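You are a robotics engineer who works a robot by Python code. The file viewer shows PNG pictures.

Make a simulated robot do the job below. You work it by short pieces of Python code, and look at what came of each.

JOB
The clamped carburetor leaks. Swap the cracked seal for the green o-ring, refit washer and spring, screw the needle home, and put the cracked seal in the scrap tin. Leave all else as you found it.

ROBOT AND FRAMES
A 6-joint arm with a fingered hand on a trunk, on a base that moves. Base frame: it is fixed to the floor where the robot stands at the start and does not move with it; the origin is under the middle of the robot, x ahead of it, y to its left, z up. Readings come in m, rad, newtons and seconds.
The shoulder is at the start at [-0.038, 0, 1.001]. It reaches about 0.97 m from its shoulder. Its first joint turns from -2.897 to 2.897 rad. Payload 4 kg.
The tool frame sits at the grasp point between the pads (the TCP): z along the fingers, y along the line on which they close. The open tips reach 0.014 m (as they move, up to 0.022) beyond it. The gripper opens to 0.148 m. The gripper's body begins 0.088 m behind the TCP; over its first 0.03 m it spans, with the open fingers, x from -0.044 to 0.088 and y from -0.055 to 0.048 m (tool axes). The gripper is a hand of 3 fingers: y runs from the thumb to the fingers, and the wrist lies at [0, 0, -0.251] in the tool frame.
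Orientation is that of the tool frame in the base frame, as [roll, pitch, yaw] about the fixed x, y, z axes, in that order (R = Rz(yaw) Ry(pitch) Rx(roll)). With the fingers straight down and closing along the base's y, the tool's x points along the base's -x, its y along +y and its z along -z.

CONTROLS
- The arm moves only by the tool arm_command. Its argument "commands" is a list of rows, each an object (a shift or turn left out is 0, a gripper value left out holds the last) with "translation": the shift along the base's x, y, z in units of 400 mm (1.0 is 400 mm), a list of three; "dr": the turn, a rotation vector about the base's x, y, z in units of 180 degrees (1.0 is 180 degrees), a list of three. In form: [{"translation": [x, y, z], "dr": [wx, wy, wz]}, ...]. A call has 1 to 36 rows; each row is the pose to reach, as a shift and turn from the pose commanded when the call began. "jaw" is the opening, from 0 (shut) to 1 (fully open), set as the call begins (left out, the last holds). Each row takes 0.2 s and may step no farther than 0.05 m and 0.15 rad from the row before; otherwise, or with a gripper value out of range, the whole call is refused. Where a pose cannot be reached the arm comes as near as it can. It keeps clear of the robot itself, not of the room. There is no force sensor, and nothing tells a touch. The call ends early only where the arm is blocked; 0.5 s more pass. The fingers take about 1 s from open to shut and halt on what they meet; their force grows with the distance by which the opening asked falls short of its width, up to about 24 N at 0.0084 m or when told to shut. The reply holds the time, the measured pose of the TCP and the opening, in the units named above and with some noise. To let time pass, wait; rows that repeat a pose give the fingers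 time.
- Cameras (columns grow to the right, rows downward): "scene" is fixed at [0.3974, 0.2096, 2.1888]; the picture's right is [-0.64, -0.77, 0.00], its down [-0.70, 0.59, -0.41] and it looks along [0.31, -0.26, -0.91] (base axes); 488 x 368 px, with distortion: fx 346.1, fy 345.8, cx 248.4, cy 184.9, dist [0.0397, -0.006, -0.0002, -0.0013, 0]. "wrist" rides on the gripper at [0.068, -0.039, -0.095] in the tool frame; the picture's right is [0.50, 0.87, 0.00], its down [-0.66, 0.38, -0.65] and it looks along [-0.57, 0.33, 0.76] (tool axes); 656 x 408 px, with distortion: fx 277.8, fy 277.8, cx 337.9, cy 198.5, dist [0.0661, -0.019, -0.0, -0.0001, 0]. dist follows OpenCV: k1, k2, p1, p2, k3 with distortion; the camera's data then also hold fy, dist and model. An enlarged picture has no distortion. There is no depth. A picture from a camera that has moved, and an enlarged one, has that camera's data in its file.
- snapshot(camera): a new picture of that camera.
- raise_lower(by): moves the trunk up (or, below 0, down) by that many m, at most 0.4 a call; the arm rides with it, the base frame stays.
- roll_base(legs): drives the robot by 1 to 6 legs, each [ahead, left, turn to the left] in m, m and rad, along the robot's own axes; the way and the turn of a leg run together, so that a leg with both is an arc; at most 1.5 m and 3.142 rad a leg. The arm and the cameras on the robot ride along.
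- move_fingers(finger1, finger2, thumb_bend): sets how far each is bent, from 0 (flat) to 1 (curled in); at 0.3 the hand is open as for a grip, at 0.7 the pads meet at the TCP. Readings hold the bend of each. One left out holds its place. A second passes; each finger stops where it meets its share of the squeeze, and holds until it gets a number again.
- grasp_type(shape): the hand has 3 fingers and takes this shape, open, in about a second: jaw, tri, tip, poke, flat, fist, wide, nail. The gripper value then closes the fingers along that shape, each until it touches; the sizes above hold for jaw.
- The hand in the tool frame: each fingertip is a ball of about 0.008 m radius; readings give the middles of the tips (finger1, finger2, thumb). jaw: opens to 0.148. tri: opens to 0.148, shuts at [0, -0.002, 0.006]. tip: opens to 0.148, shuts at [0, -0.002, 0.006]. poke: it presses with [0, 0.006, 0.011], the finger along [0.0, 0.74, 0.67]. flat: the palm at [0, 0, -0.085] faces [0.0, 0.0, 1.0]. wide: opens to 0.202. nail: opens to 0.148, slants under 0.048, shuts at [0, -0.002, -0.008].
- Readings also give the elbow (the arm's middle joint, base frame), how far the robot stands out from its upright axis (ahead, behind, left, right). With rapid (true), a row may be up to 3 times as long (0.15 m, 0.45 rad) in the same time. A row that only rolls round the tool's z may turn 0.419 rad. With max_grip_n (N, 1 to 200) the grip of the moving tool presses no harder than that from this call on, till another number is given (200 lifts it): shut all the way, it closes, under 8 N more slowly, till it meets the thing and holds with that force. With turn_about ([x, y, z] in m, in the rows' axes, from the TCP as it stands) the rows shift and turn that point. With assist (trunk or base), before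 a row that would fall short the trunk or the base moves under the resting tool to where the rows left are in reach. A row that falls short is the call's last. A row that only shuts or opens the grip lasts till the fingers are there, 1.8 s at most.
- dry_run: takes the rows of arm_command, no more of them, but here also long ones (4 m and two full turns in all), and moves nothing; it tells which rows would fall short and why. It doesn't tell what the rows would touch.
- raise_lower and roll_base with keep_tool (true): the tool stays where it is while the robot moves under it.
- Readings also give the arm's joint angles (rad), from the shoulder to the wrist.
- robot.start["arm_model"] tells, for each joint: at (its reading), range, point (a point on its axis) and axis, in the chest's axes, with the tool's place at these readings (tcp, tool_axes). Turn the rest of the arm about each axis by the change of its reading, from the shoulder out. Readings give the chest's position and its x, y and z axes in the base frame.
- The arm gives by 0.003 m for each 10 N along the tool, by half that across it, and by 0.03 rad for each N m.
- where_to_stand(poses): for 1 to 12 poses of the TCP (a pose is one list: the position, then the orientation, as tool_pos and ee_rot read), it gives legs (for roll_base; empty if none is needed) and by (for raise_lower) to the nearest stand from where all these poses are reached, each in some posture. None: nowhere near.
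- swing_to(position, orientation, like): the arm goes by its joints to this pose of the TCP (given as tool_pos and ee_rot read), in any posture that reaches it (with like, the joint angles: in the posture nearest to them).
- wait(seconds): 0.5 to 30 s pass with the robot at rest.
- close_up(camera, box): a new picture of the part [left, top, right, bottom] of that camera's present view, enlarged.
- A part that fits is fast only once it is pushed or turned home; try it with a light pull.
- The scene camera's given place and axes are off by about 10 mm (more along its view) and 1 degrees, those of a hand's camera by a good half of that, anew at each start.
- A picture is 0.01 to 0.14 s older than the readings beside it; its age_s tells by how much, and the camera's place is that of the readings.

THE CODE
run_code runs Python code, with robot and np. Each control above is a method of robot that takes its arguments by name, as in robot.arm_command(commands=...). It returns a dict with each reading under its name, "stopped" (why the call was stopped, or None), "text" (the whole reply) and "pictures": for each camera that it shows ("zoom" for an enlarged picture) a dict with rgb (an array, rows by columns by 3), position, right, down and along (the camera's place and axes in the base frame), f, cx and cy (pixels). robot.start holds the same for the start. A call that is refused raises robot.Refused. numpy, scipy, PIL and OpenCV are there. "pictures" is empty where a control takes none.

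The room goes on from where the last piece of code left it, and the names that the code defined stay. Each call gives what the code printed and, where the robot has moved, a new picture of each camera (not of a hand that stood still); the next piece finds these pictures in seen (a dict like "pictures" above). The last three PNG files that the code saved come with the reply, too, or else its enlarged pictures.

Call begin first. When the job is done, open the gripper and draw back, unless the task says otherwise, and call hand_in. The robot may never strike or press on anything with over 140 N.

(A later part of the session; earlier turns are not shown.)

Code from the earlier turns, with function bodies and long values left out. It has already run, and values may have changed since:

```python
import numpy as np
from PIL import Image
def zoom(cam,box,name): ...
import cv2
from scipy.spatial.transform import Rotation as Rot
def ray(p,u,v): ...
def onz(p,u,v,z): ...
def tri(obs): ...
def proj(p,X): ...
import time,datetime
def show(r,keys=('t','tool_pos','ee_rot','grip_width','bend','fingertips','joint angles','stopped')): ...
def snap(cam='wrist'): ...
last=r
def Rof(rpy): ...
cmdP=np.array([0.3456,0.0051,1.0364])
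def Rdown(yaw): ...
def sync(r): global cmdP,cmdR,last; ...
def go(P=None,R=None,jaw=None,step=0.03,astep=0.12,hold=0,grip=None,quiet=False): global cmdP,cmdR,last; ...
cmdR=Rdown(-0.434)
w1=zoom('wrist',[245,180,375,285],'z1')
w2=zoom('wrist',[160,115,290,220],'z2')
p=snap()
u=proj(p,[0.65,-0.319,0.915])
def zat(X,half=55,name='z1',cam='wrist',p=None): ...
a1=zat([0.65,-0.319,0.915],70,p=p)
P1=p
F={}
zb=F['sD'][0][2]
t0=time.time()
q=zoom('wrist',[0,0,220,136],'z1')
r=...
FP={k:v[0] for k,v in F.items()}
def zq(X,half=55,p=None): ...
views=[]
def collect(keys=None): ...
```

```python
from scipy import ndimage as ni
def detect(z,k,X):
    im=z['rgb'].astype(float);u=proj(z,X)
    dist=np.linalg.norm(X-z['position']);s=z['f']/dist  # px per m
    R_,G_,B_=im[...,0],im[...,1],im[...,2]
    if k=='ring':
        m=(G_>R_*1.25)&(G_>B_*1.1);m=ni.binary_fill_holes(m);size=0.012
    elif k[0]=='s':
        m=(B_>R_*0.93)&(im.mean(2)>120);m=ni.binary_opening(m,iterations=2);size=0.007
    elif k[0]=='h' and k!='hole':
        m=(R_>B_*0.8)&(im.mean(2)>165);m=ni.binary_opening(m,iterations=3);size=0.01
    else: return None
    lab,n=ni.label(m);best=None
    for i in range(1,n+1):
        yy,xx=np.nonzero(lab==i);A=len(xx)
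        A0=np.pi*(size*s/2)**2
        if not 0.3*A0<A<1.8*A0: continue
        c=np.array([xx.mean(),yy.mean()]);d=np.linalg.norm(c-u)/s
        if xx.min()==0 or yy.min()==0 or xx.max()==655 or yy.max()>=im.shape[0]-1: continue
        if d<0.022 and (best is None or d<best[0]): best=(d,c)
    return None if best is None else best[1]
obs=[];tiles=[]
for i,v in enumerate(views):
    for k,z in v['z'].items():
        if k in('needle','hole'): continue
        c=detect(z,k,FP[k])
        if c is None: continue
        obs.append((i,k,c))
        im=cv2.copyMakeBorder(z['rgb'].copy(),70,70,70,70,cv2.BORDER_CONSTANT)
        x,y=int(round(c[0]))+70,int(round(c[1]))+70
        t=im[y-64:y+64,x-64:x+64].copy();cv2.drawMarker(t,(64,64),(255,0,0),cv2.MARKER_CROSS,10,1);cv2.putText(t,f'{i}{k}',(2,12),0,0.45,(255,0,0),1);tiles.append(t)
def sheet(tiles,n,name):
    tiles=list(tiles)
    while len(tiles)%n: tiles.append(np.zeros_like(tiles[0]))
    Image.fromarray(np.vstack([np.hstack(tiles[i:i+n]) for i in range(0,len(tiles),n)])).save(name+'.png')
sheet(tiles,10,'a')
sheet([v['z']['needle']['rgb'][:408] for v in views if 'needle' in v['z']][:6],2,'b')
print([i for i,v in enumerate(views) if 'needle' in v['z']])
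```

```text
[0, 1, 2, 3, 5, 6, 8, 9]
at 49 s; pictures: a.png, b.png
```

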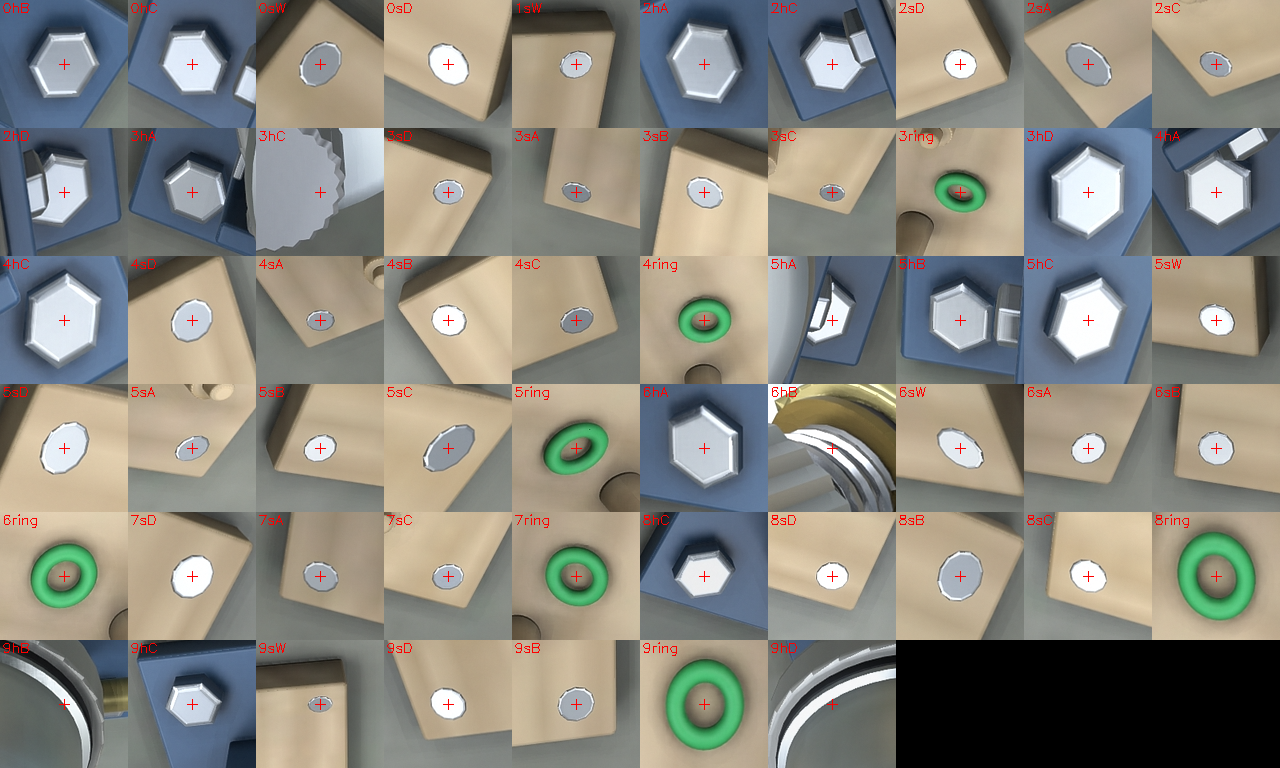

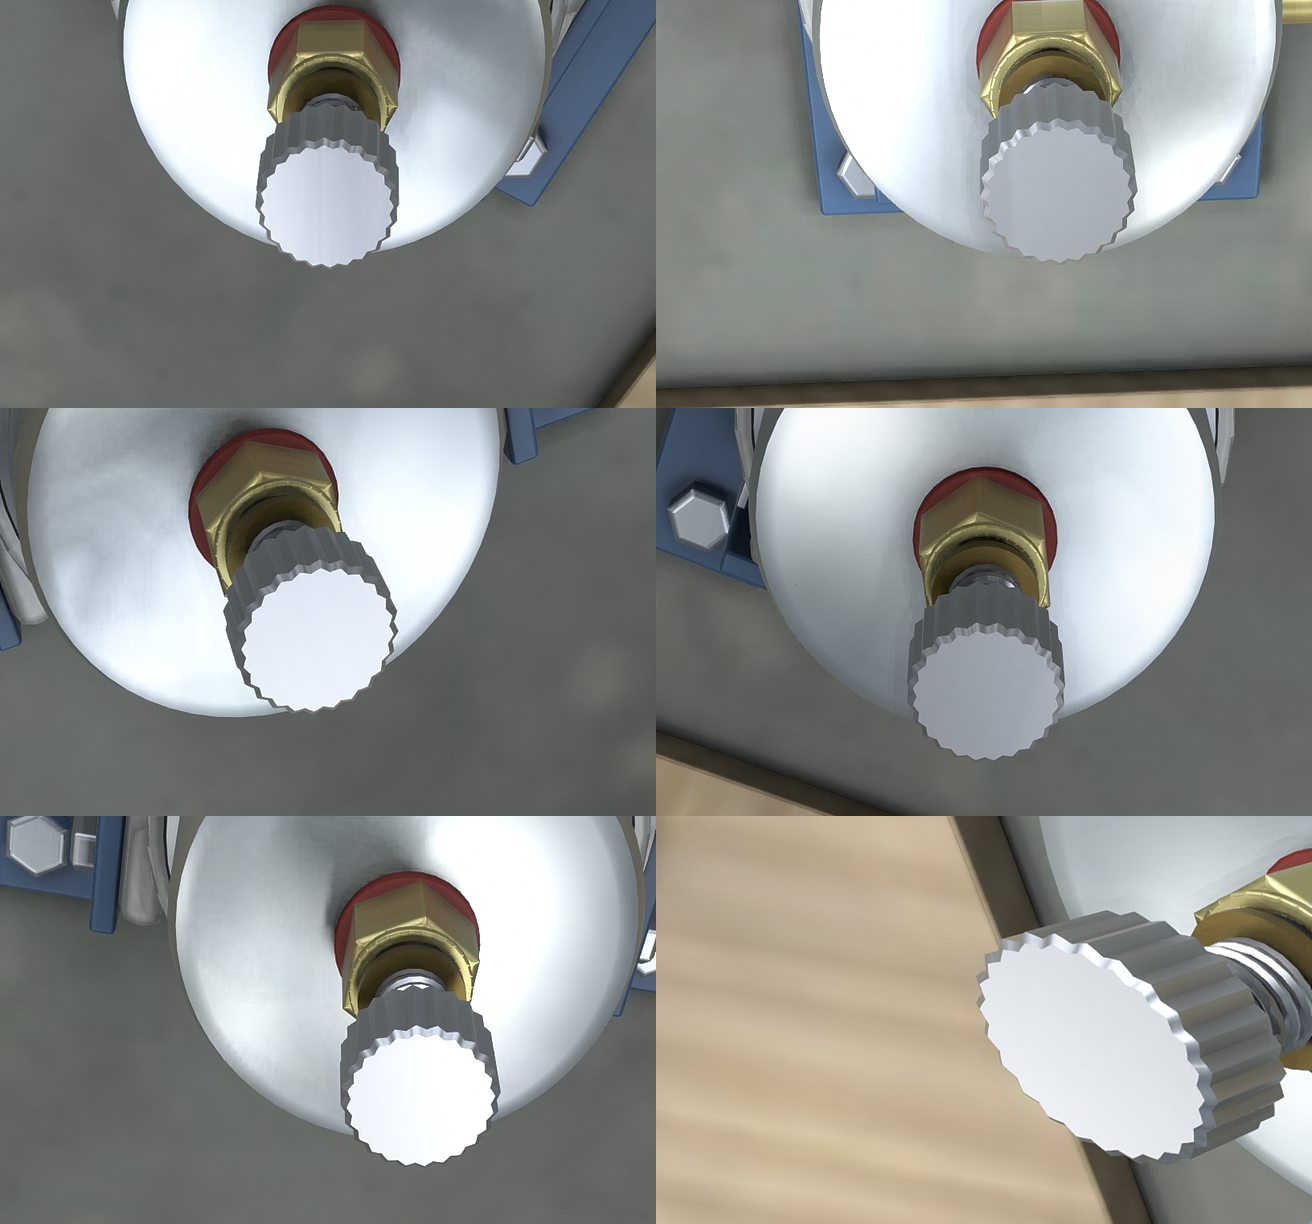

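```python
from scipy.optimize import least_squares
bad={(2,'hC'),(2,'hD'),(3,'hC'),(5,'hA'),(6,'hB'),(9,'hB'),(9,'hD'),(8,'hC')}
O=[o for o in obs if (o[0],o[1]) not in bad]
O+=[(0,'needle',np.array([327,206.])),(1,'needle',np.array([402,193.])),(2,'needle',np.array([318,231.])),(3,'needle',np.array([332,287.])),(5,'needle',np.array([421,283.])),(6,'needle',np.array([436,236.]))]
keys=sorted(set(o[1] for o in O if sum(q[1]==o[1] for q in O)>=2));O=[o for o in O if o[1] in keys]
def camM(p):
    M=np.column_stack([p['right'],p['down'],p['along']]);U,_,Vt=np.linalg.svd(M);return U@Vt
def resid(x,sp=0.0004,sr=0.001):
    dt,dr=x[:3],x[3:6];pts=x[6:6+3*len(keys)].reshape(-1,3);pv=x[6+3*len(keys):].reshape(-1,6);res=[]
    Rc=Rot.from_rotvec(dr).as_matrix()
    for i,k,c in O:
        z=views[i]['z'][k];M=camM(z)
        pos=z['position']+M@dt+pv[i,:3];M2=Rot.from_rotvec(pv[i,3:]).as_matrix()@M@Rc
        d=M2.T@(pts[keys.index(k)]-pos)
        res+=list((np.array([z['cx'],z['cy']])+z['f']*d[:2]/d[2]-c)/(2.0 if k[0] in 'hn' else 1.0))
    res+=list((pv[:,:3]/sp).ravel())+list((pv[:,3:]/sr).ravel())
    return np.array(res)
x0=np.concatenate([np.zeros(6)]+[FP[k] for k in keys]+[np.zeros(6*len(views))])
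sol=least_squares(resid,x0,x_scale=0.001,loss='soft_l1');x=sol.x
print('dt mm',x[:3]*1000,'dr',x[3:6]);J=sol.jac;cov=np.linalg.inv(J.T@J);print('sd',np.sqrt(np.diag(cov))[:6]*1000)
for k,q in zip(keys,x[6:6+3*len(keys)].reshape(-1,3)): print(k,q);FP[k]=q
pv=x[6+3*len(keys):].reshape(-1,6);print(pv*1000)
rr=resid(x)[:2*len(O)];print('rms',np.sqrt((rr**2).mean()),np.abs(rr).max())
for v,d in zip(views,pv): print(np.round((np.array(v['r']['tool_pos'])-v['cmdP'])*1000,1),np.round((np.array(v['r']['tool_pos'])+d[:3]-v['cmdP'])*1000,1))
CT,CR=x[:3].copy(),x[3:6].copy()
def cal(p):
    if p.get('cal'): return p
    q=dict(p);M=camM(p);q['position']=p['position']+M@CT;M2=M@Rot.from_rotvec(CR).as_matrix()
    q['right'],q['down'],q['along']=M2.T;q['cal']=True;return q
```

```text
dt mm [  -4.7667   83.4512 -100.3028] dr [-0.0001  0.0019 -0.0032]
sd [ 0.3599 63.3574 73.2406  1.0284  1.9202  2.1705]
hA [ 0.6065 -0.365   0.9374]
hB [ 0.6477 -0.2695  0.9377]
hC [ 0.662  -0.3887  0.9372]
needle [ 0.6548 -0.329   1.0576]
ring [ 0.5296 -0.4872  0.9385]
sA [ 0.4889 -0.5051  0.9373]
sB [ 0.5365 -0.3944  0.9372]
sC [ 0.6134 -0.559   0.9371]
sD [ 0.6612 -0.4481  0.9372]
sW [ 0.621  -0.1983  0.937 ]
[[-0.3488  0.5345 -0.0607  0.5405  0.6407 -0.0968]
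 [-0.0409 -0.2156  0.0385  0.1617  0.3412  0.2136]
 [ 0.2037 -0.4595  0.8696 -0.5628 -0.1809 -0.3138]
 [-0.0515  0.3446 -0.5086  0.1977 -0.2609 -0.3059]
 [ 0.1935 -0.2024 -0.915   0.1069 -0.8384  0.2216]
 [ 0.1553 -0.1385 -0.4409  0.0211 -0.1635 -0.9953]
 [-0.339   0.4144  0.4511  0.5324  0.0752  0.2486]
 [-0.2383  0.0188 -0.0883  0.0153  0.4449  0.086 ]
 [ 0.3405 -0.0025  0.5194 -0.2078 -0.9147  0.9683]
 [ 0.0588 -0.0843  0.1094 -0.0504 -0.1629 -0.0565]]
rms 0.3188671791424868 1.4189342388522164
[-0.4  1.1  0.9] [-0.7  1.6  0.8]
[-0.3  0.  -0.3] [-0.3 -0.2 -0.3]
[-1.4  0.9  0.5] [-1.2  0.4  1.4]
[-0.5  1.8 -0.5] [-0.6  2.1 -1. ]
[-1.4  1.4  0.6] [-1.2  1.2 -0.3]
[-0.8  1.2  1.1] [-0.6  1.1  0.7]
[-0.2  2.3 -1.2] [-0.5  2.7 -0.7]
[-1.1  1.4  0.3] [-1.3  1.4  0.2]
[1.2 2.1 0.2] [1.5 2.1 0.7]
[-0.2  1.3 -0.1] [-0.1  1.2  0. ]
at 49 s; pictures: none, as the robot has not moved
```

```python
for k in FP:
    if k in keys: FP[k]=FP[k]-np.array([0,0,0.133])
CT=np.zeros(3);CR=np.zeros(3)
N=FP['needle'].copy();print(N)
fw=np.array([np.cos(-0.434),np.sin(-0.434),0]);lf=np.array([-fw[1],fw[0],0])
YC=-0.434-0.52
def Rtilt(yaw,t):
    a=yaw+0.52;l=np.array([-np.sin(a),np.cos(a),0])
    return Rot.from_rotvec(-l*t)*Rdown(yaw)
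go([0.60,-0.38,1.02],Rdown(YC));YAW=YC
go(N+[0,0,0.07],Rtilt(YC,0.4),hold=2);collect()
go(N+[0,0,0.025],Rtilt(YC,0.8),hold=2);collect()
print(last['joint angles'])
s1=zat(N-[0,0,0.015],55,'z1')
```

```text
[ 0.6548 -0.329   0.9246]
pos [ 0.6011 -0.3784  1.0182] err mm [ 1.1  1.6 -1.8] rot err [-0.001 -0.002  0.003] w 0.1473
pos [ 0.6547 -0.3267  0.9937] err mm [-0.1  2.3 -0.9] rot err [ 0.003  0.    -0.001] w 0.1473
10 ['sD', 'needle', 'sC']
pos [ 0.6563 -0.3282  0.9491] err mm [ 1.5  0.8 -0.5] rot err [ 0.001 -0.002  0.001] w 0.1473
11 ['needle']
[-0.264, 0.103, 0.0, 2.087, -1.707, 0.222, 0.805]
at 55 s; pictures: scene, wrist, z1.png
```

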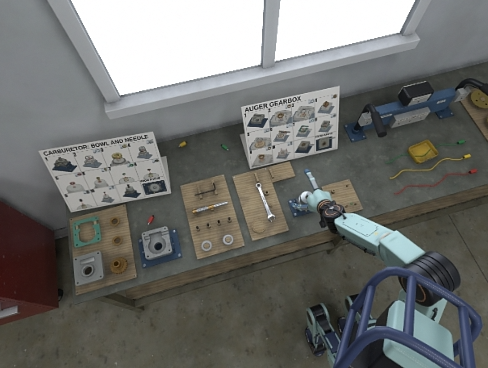

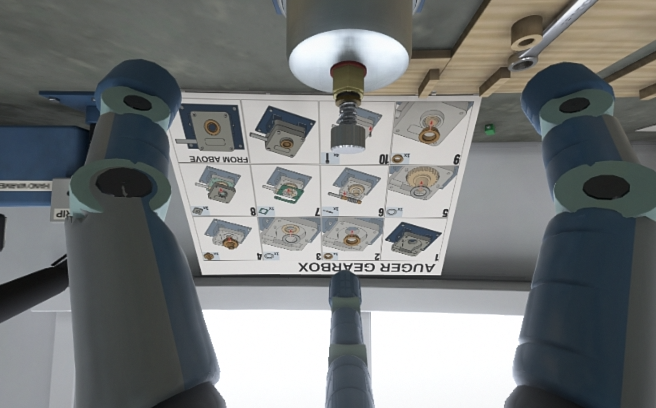

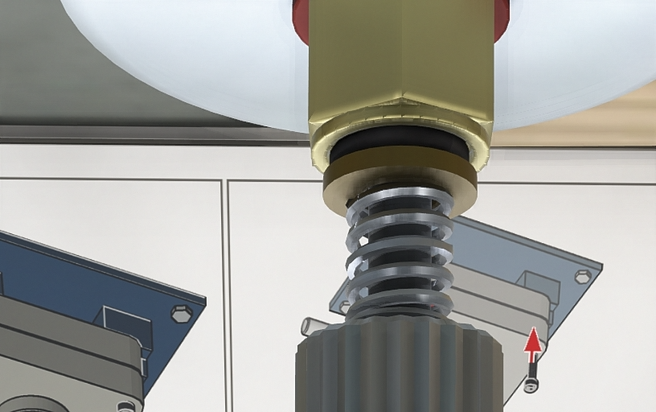

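```python
def flip(p):
    q=dict(p);h,w=p['rgb'].shape[:2];q['rgb']=np.ascontiguousarray(p['rgb'][::-1,::-1]);q['right']=-np.asarray(p['right']);q['down']=-np.asarray(p['down']);q['cx']=w-1-p['cx'];q['cy']=h-1-p['cy'];return q
def save(p,name,s=1):
    im=p['rgb'] if isinstance(p,dict) else p
    if s!=1: im=cv2.resize(im,None,fx=s,fy=s,interpolation=cv2.INTER_CUBIC)
    Image.fromarray(im).save(name+'.png')
sv1=robot.close_up(camera='wrist',box=[292,58,402,126])['pictures']['zoom']
sv2=robot.close_up(camera='wrist',box=[292,92,402,160])['pictures']['zoom']
save(flip(sv1),'z1',2);save(flip(sv2),'z2',2)
save(views[10]['z']['needle'],'z3')
```

```text
at 55 s; pictures: z1.png, z2.png, z3.png
```

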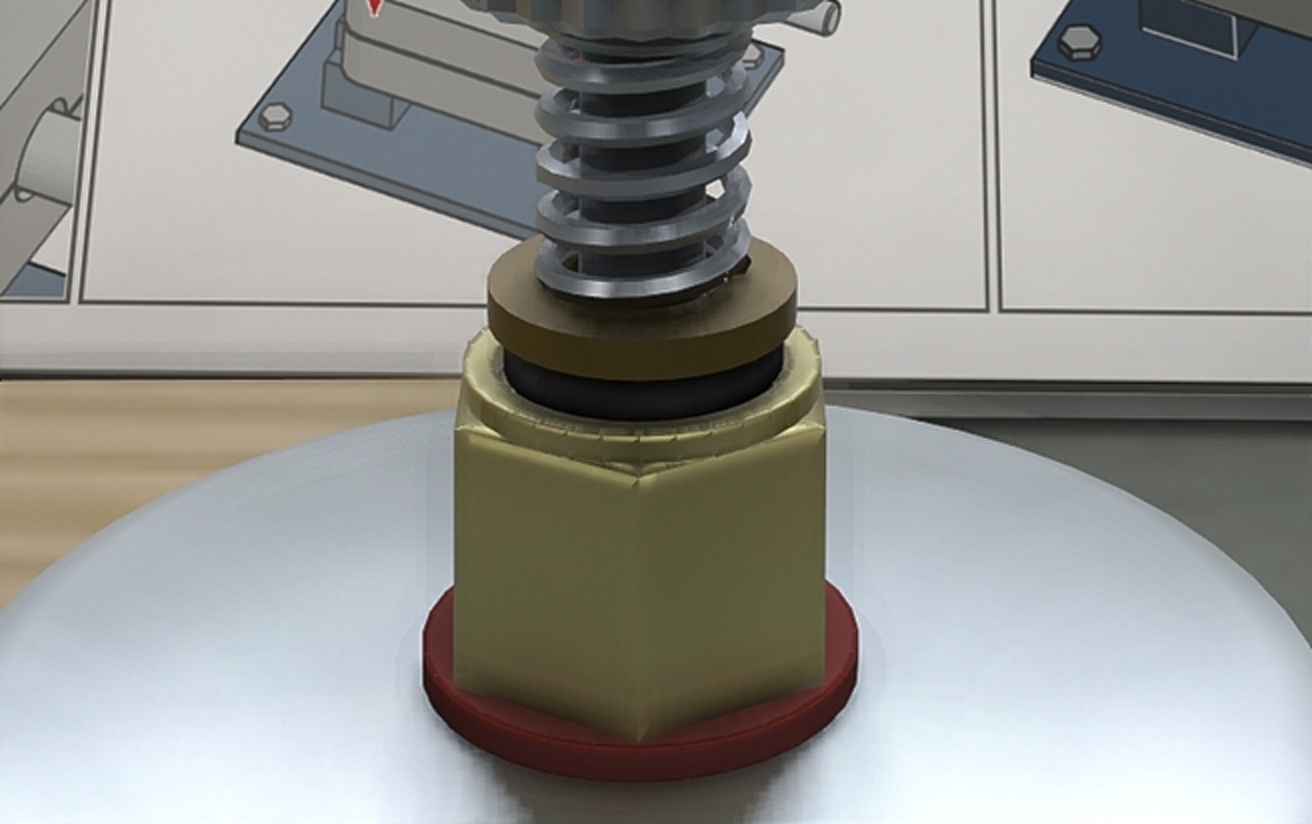

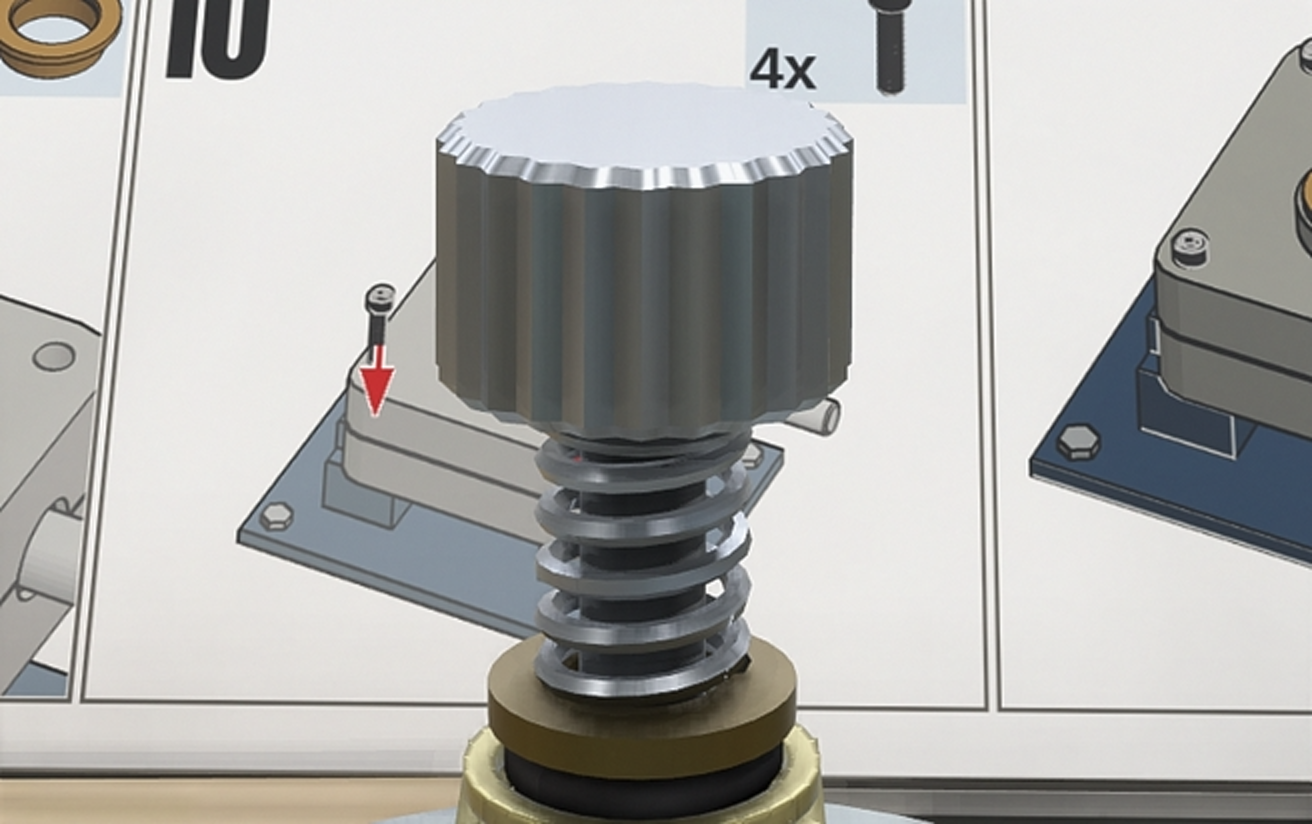

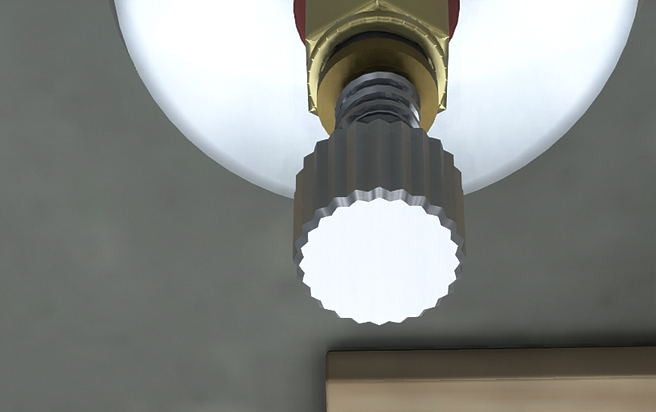

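```python
go(N+[0,0,0.07],Rtilt(YC,0.4),quiet=True)
go([0.60,-0.40,1.0],Rdown(YC),quiet=True);print(last['joint angles'])
B=np.array([0.575,-0.477,0.804])
go(B+[0,0,0.13],Rtilt(YC,-0.35),hold=2);collect()
go(B+[0,0,0.13]-fw*0.09,Rtilt(YC,0.3),hold=2);collect()
go(B+[0,0,0.16],Rdown(-2.4),quiet=True)
go(B+[0,0,0.16]-lf*0.03,Rtilt(-2.4,-0.45),hold=2);collect()
go(B+[0,0,0.16],Rdown(-2.4),quiet=True)
go(B+[0,0,0.16],Rdown(0.0),quiet=True)
go(B+[0,0,0.12]-lf*0.05,Rtilt(0.5,0.5),hold=2);collect();YAW=0.5
print(last['joint angles'])
tiles=[]
for i,v in enumerate(views):
    if i<10: continue
    for k,z in v['z'].items():
        if k in('needle','hole'): continue
        c=detect(z,k,FP[k])
        if c is None: continue
        obs.append((i,k,c))
        im=cv2.copyMakeBorder(z['rgb'].copy(),70,70,70,70,cv2.BORDER_CONSTANT)
        x,y=int(round(c[0]))+70,int(round(c[1]))+70
        t=im[y-64:y+64,x-64:x+64].copy();cv2.drawMarker(t,(64,64),(255,0,0),cv2.MARKER_CROSS,10,1);cv2.putText(t,f'{i}{k}',(2,12),0,0.45,(255,0,0),1);tiles.append(t)
sheet(tiles,10,'a')
sheet([v['p']['rgb'] for v in views[12:]],2,'b')
```

```text
[-0.019, 0.305, 0.0, 1.347, 0.002, 1.29, -1.037]
pos [ 0.5755 -0.4758  0.9344] err mm [0.5 1.2 0.4] rot err [ 0.001 -0.005 -0.002] w 0.1473
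12 ['hA', 'hB', 'hC', 'sD', 'hole', 'sA', 'sB', 'sC', 'ring', 'hD']
pos [ 0.4934 -0.437   0.9319] err mm [ 0.1  2.2 -2.1] rot err [ 0.001 -0.001  0.001] w 0.1473
13 ['hA', 'hB', 'hC', 'sD', 'needle', 'hole', 'sA', 'sB', 'sC', 'ring', 'hD']
pos [ 0.5625 -0.5026  0.9639] err mm [ 0.1  1.6 -0.1] rot err [ 0.     0.001 -0.002] w 0.1473
14 ['sD', 'hole', 'sA', 'sB', 'sC', 'ring']
pos [ 0.5574 -0.515   0.9303] err mm [3.4 7.4 6.3] rot err [-0.047  0.055 -0.069] w 0.1473
15 ['hA', 'hB', 'hC', 'sW', 'sD', 'needle', 'hole', 'sB', 'ring', 'hD']
[0.398, 0.497, 0.0, 1.323, 0.513, 1.295, -3.009]
at 72 s; pictures: scene, wrist, a.png, b.png
```

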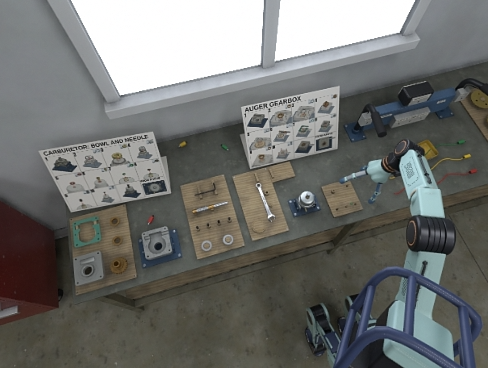

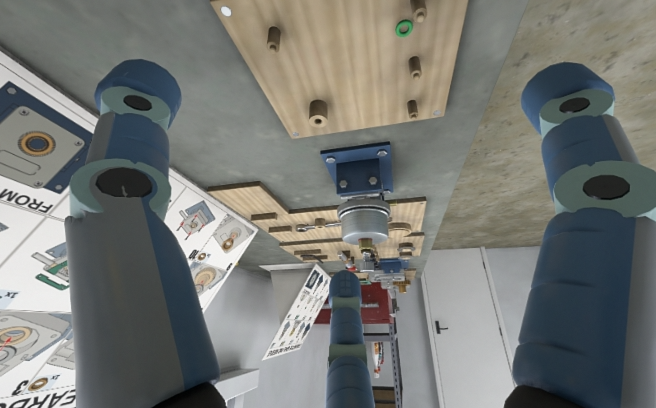

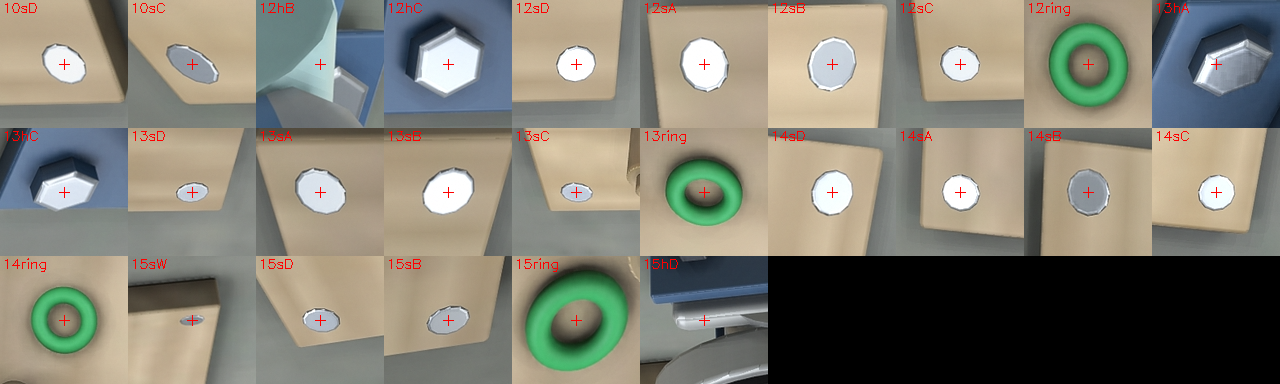

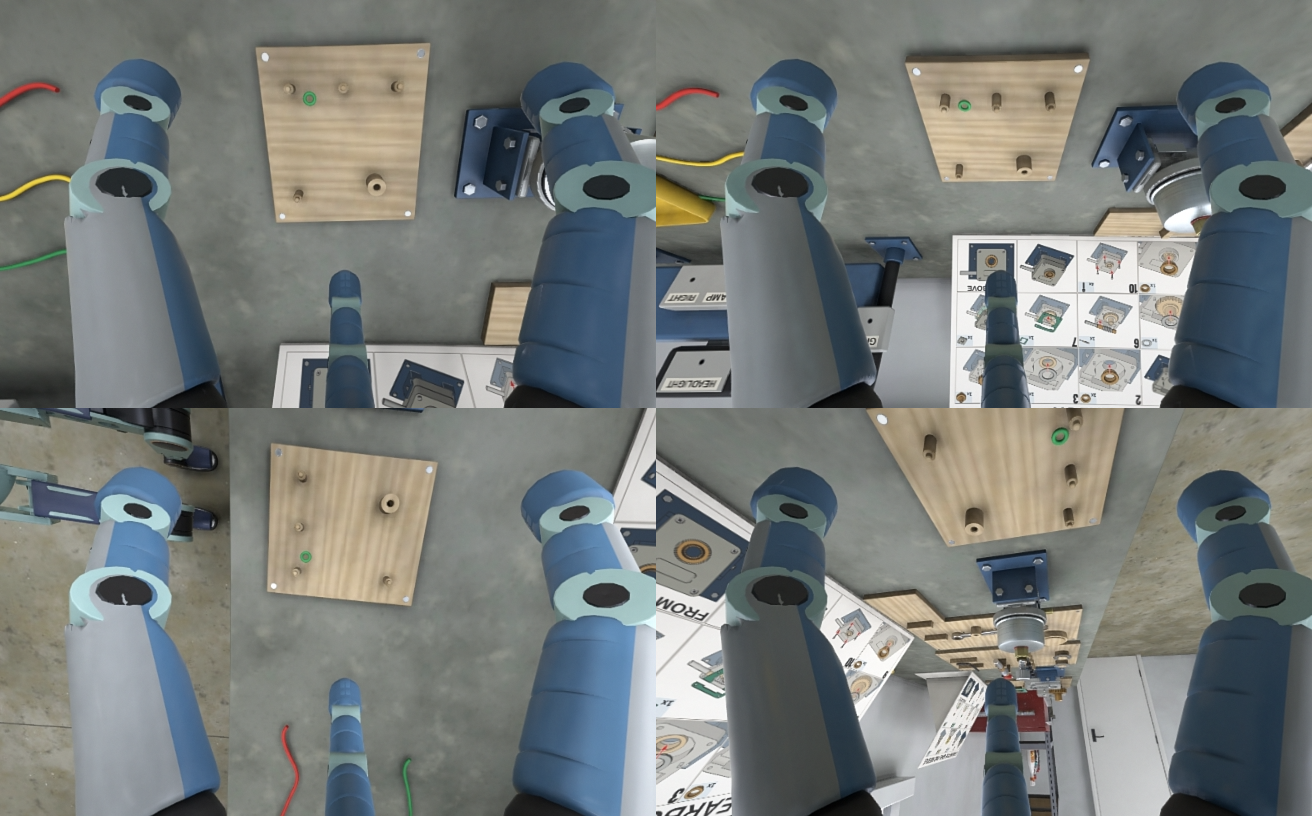

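```python
print(last['text'])
sync(last)
go(B+[0,0,0.16],Rdown(0.0));go(B+[0,0,0.16],Rdown(YC),hold=2);YAW=YC
bad|={(12,'hB'),(13,'hA'),(13,'hC'),(15,'hD'),(15,'sW')}
O=[o for o in obs if (o[0],o[1]) not in bad]
O+=[(0,'needle',np.array([327,206.])),(1,'needle',np.array([402,193.])),(2,'needle',np.array([318,231.])),(3,'needle',np.array([332,287.])),(5,'needle',np.array([421,283.])),(6,'needle',np.array([436,236.])),(10,'needle',np.array([380,260.]))]
views[11]['z']['needle']=flip(sv2);
views[11]['z']['needle']=sv2;O.append((11,'needle',np.array([655-644/2,411-125/2])))
keys=sorted(set(o[1] for o in O if sum(q[1]==o[1] for q in O)>=2));O=[o for o in O if o[1] in keys]
x0=np.concatenate([np.zeros(6)]+[FP[k] for k in keys]+[np.zeros(6*len(views))])
sol=least_squares(resid,x0,x_scale=0.001,loss='soft_l1');x=sol.x
print('dt mm',x[:3]*1000,'dr',x[3:6]);J=sol.jac;cov=np.linalg.inv(J.T@J);print('sd',np.sqrt(np.diag(cov))[:6]*1000)
for k,q in zip(keys,x[6:6+3*len(keys)].reshape(-1,3)): print(k,q);FP[k]=q
pv=x[6+3*len(keys):].reshape(-1,6);print(np.round(pv*1000,1))
rr=resid(x)[:2*len(O)];print('rms',np.sqrt((rr**2).mean()),np.abs(rr).max())
CT,CR=x[:3].copy(),x[3:6].copy();N=FP['needle'].copy()
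```

```text
t: 72.1
tool_pos: [0.5574, -0.515, 0.9303]
ee_rot: [2.899, 0.36, -2.76]
grip_width: 0.1473
shape: tip
bend: [0.3, 0.3, 0.3]
fingertips: [[0.0712, 0.0411, 0.0054], [-0.0708, 0.0416, 0.0055], [0.0001, -0.082, 0.0058]]
joint angles: [0.398, 0.497, 0.0, 1.323, 0.513, 1.295, -3.009]
elbow: [0.2856, -0.3559, 1.2665]
out of reach, approached as far as the arm can: row 6 (row 6: joint 6 at its end (1 is at the shoulder); short by 0.009 m and 0.105 rad)
joints allow a turn about the tool's z of: [5.934, 0.0]
trunk travel left (down, up): [-0.15, 0.167]
robot x, y, heading: [0.1246, -0.1881, -0.435]
stands out: [0.607, 0.316, 0.362, 0.281]
chest position: [0.0623, -0.1627, 1.0064]
chest axes: [[0.8896, -0.4125, -0.196], [0.4207, 0.9072, 0.0], [0.1778, -0.0825, 0.9806]]
pos [ 0.5741 -0.4765  0.9647] err mm [-0.9  0.5  0.7] rot err [-0.003 -0.005 -0.004] w 0.1473
pos [ 0.5741 -0.4767  0.9643] err mm [-0.9  0.3  0.3] rot err [-0.004  0.     0.   ] w 0.1473
dt mm [-4.9221 -0.6483 -3.44  ] dr [-0.0001  0.0018 -0.0037]
sd [0.2609 0.5265 0.6555 0.8571 1.3207 1.3971]
hA [ 0.6063 -0.3649  0.8088]
hB [ 0.6475 -0.2693  0.809 ]
hC [ 0.6619 -0.3886  0.8086]
needle [ 0.6547 -0.3289  0.929 ]
ring [ 0.5293 -0.4873  0.8098]
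sA [ 0.4885 -0.5053  0.8086]
sB [ 0.5363 -0.3943  0.8086]
sC [ 0.6133 -0.5591  0.8084]
sD [ 0.6611 -0.4481  0.8085]
sW [ 0.6208 -0.1981  0.8084]
[[-0.5  0.9 -0.1  0.9  0.9 -0.1]
 [ 0.1  0.   0.2  0.4  0.2  0.2]
 [ 0.1 -0.2  0.8 -0.2 -0.  -0.5]
 [-0.   0.3 -0.6  0.3 -0.3 -0.4]
 [ 0.3 -0.3 -1.   0.1 -1.1  0.2]
 [ 0.1 -0.2 -0.5 -0.1  0.  -1.2]
 [-0.6 -0.   0.4  0.   0.3  0.3]
 [-0.4  0.  -0.1  0.1  0.6 -0.1]
 [ 0.6 -0.   0.3 -0.2 -1.   0.7]
 [ 0.1  0.   0.   0.  -0.  -0.2]
 [-0.1  0.1 -0.  -0.4  0.1  0.1]
 [-0.1 -0.5  0.2 -0.1 -0.1 -0.3]
 [ 0.1 -0.3 -1.3 -0.4 -0.1  0.8]
 [-0.1  0.5  0.3 -0.  -0.4  0.2]
 [ 0.   0.4  0.5  0.6 -0.2  0.3]
 [ 0.1 -0.2 -0.1 -0.2  0.  -0.3]]
rms 0.308239933918458 1.4135830778501486
at 77 s; pictures: scene, wrist
```

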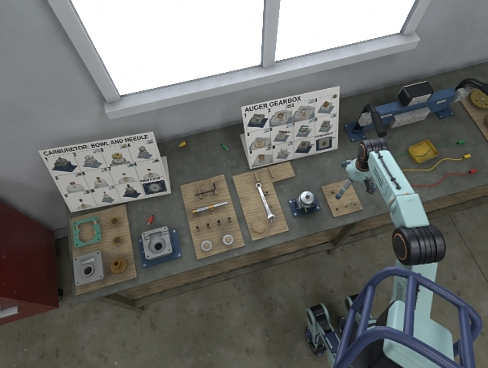

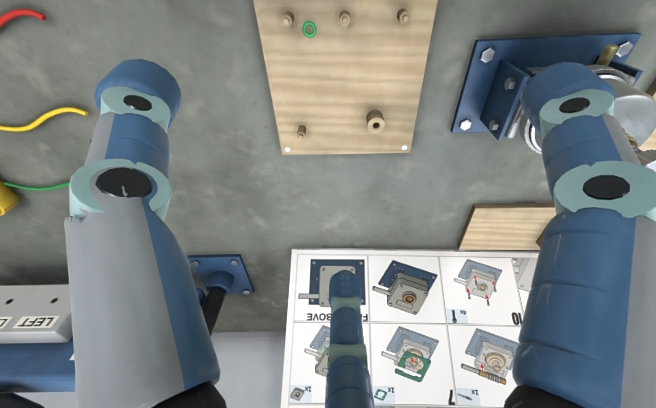

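```python
def onaxis(p,u,v,A):
    """point in the vertical plane through A that faces the camera"""
    o,r=ray(p,u,v);n=np.array([A[0]-o[0],A[1]-o[1],0]);n/=np.linalg.norm(n)
    return o+r*((np.asarray(A)-o)@n)/(r@n)
def width(p,a,b,A):
    Pa,Pb=onaxis(p,*a,A),onaxis(p,*b,A);return np.round(np.linalg.norm(Pa-Pb)*1000,1),(Pa+Pb)/2
def front(p,u,v,A,rad):
    o=p['position'];n=np.array([A[0]-o[0],A[1]-o[1],0]);n/=np.linalg.norm(n)
    return onaxis(p,u,v,np.asarray(A)-n*rad)[2]
f1=cal(flip(sv1));f2=cal(flip(sv2))
def calf(p): return flip(cal(p))
f1=calf(sv1);f2=calf(sv2)
h=lambda *a:tuple(np.array(a)/2-0.25)
print('head top',width(f2,h(436,140),h(853,140),N),'bottom',width(f2,h(437,370),h(851,370),N))
print('spring',width(f2,h(536,570),h(751,540),N),'shank',width(f2,h(580,600),h(706,600),N))
print('washer top',width(f1,h(487,280),h(797,278),N),'front top/bot',front(f1,*h(642,338),N,0.006),front(f1,*h(642,379),N,0.006))
print('seal',width(f1,h(503,360),h(784,358),N),'front vis. bottom',front(f1,*h(642,418),N,0.0055))
print('rim',width(f1,h(463,362),h(821,360),N),'front',front(f1,*h(640,428),N,0.0065))
print('hex',width(f1,h(455,560),h(826,560),N),'red',width(f1,h(423,640),h(859,640),N))
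print('cam',f1['position'])
v=views[13];save(calf(v['z']['ring']),'z1',2);save(calf(v['z']['hole']),'z2',2);save(calf(views[12]['z']['ring']),'z3',2)
```

```text
head top (np.float64(16.0), array([ 0.6549, -0.3284,  0.9282])) bottom (np.float64(15.9), array([ 0.6549, -0.3284,  0.9193]))
spring (np.float64(8.4), array([ 0.6549, -0.3284,  0.912 ])) shank (np.float64(4.9), array([ 0.6549, -0.3284,  0.9102]))
washer top (np.float64(12.0), array([ 0.6549, -0.3284,  0.9072])) front top/bot 0.9073605368005956 0.9058171607623492
seal (np.float64(10.9), array([ 0.6548, -0.3284,  0.904 ])) front vis. bottom 0.9041243090368177
rim (np.float64(13.8), array([ 0.6549, -0.3284,  0.9039])) front 0.9041946609188912
hex (np.float64(14.4), array([ 0.6549, -0.3284,  0.896 ])) red (np.float64(16.9), array([ 0.6549, -0.3284,  0.8928]))
cam [ 0.5383 -0.2797  0.958 ]
at 77 s; pictures: z1.png, z2.png, z3.png
```

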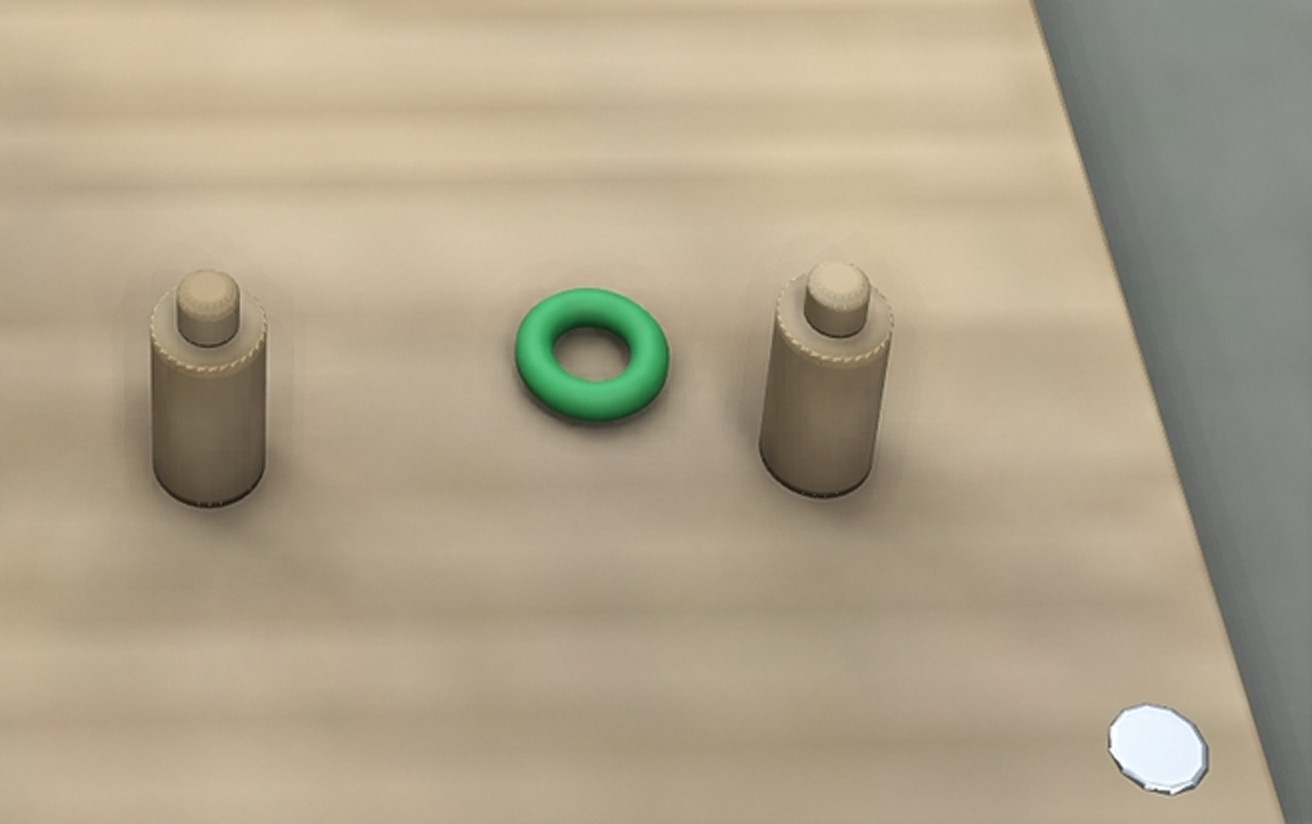

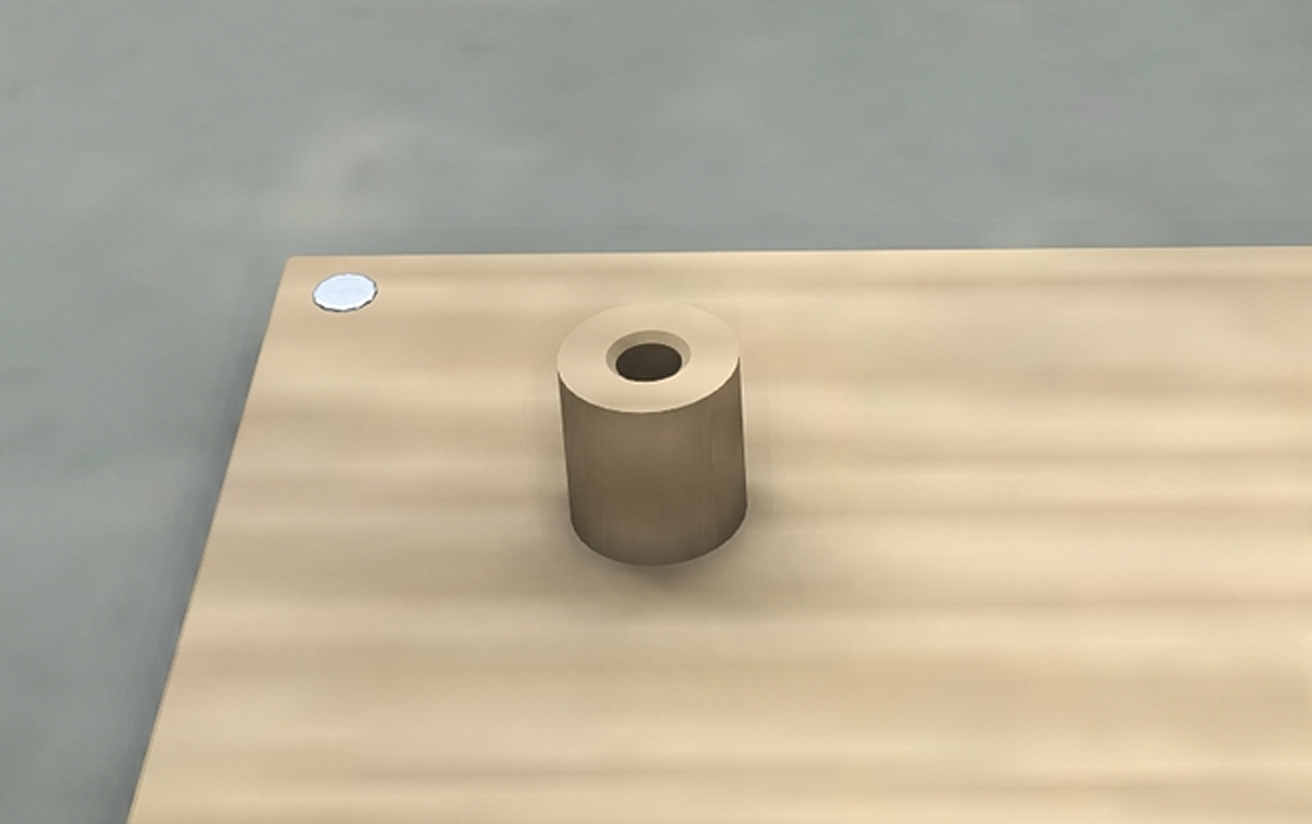

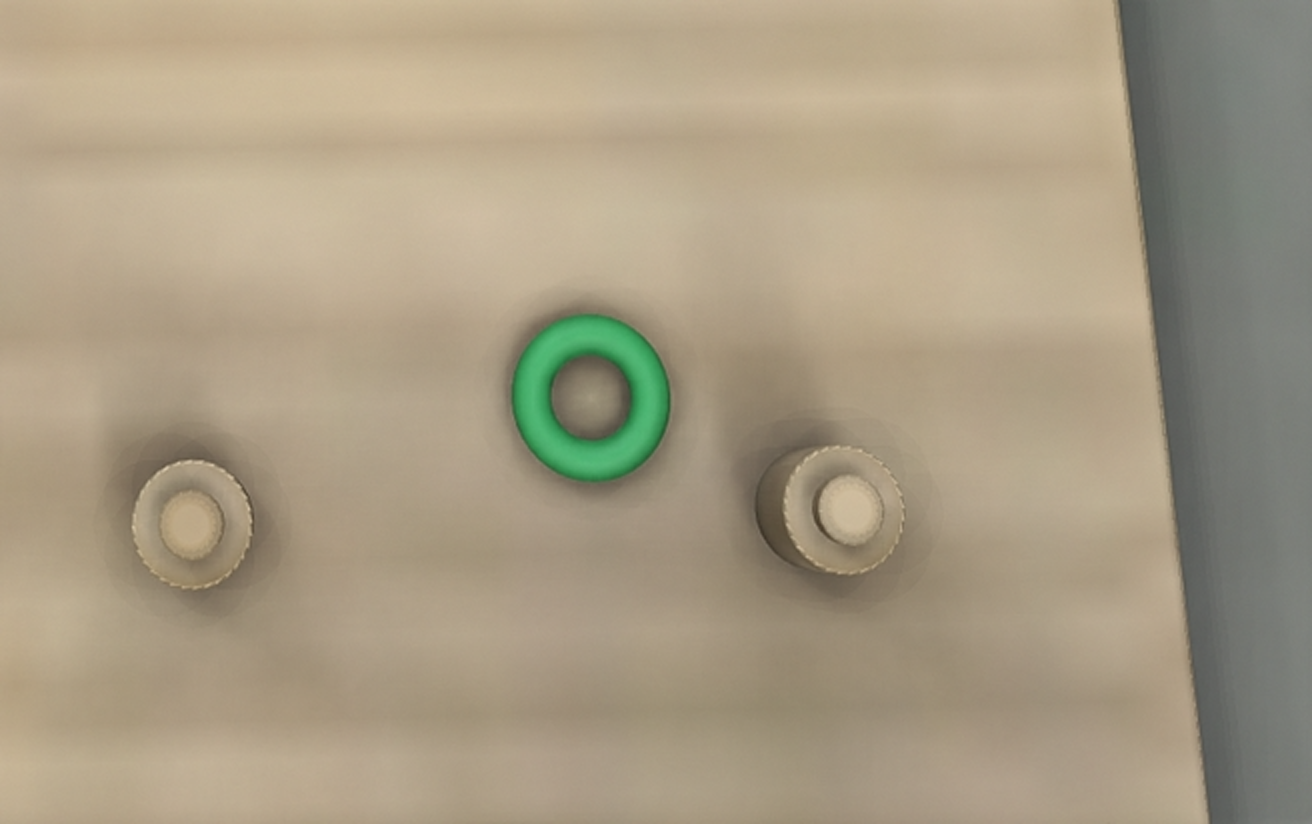

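```python
a=calf(views[13]['z']['ring']);b=calf(views[12]['z']['ring'])
for nm,pa,pb in [('M pin',(208,292),(190,525)),('R pin',(838,286),(851,510)),('M sh',(208,325),(193,524)),('R sh',(834,316),(844,510)),('ring',(592,354),(591,398))]:
    X,e=tri([(a,*h(*pa)),(b,*h(*pb))]);print(nm,X,np.round(e[0]*1000,2));FP[nm]=X
for nm,pa,pb,X in [('ringOD',(512,398),(670,398),FP['ring']),('ringID',(551,398),(631,398),FP['ring']),('sh',(132,524),(253,524),FP['M sh']),('pin',(159,524),(223,524),FP['M pin'])]:
    print(nm,np.linalg.norm(onz(b,*h(*pa),X[2])-onz(b,*h(*pb),X[2]))*1000)
save(calf(views[12]['z']['hole']),'z1',1)
r=robot.grasp_type(shape='nail');r=go(jaw=0.15,hold=3);show(r,('grip_width','bend','fingertips'))
t1=robot.close_up(camera='wrist',box=[268,140,428,240])['pictures']['zoom'];save(t1,'z2',2)
```

```text
M pin [ 0.5329 -0.4593  0.8258] 0.5
R pin [ 0.5163 -0.4978  0.8254] 0.26
M sh [ 0.5329 -0.4594  0.8225] 0.44
R sh [ 0.5163 -0.4978  0.8225] 0.26
ring [ 0.5289 -0.4872  0.8101] 0.34
ringOD 10.878827846872008
ringID 5.508267205590594
sh 7.819743426526771
pin 4.078138668661347
pos [ 0.5741 -0.4767  0.9643] err mm [-0.9  0.3  0.3] rot err [-0.004  0.     0.002] w 0.022
{'grip_width': 0.022, 'bend': [0.7, 0.7, 0.57], 'fingertips': [[0.0172, 0.0089, -0.0071], [-0.0173, 0.0085, -0.0085], [0.0002, -0.0193, -0.0084]]}
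at 81 s; pictures: scene, wrist, z1.png, z2.png
```

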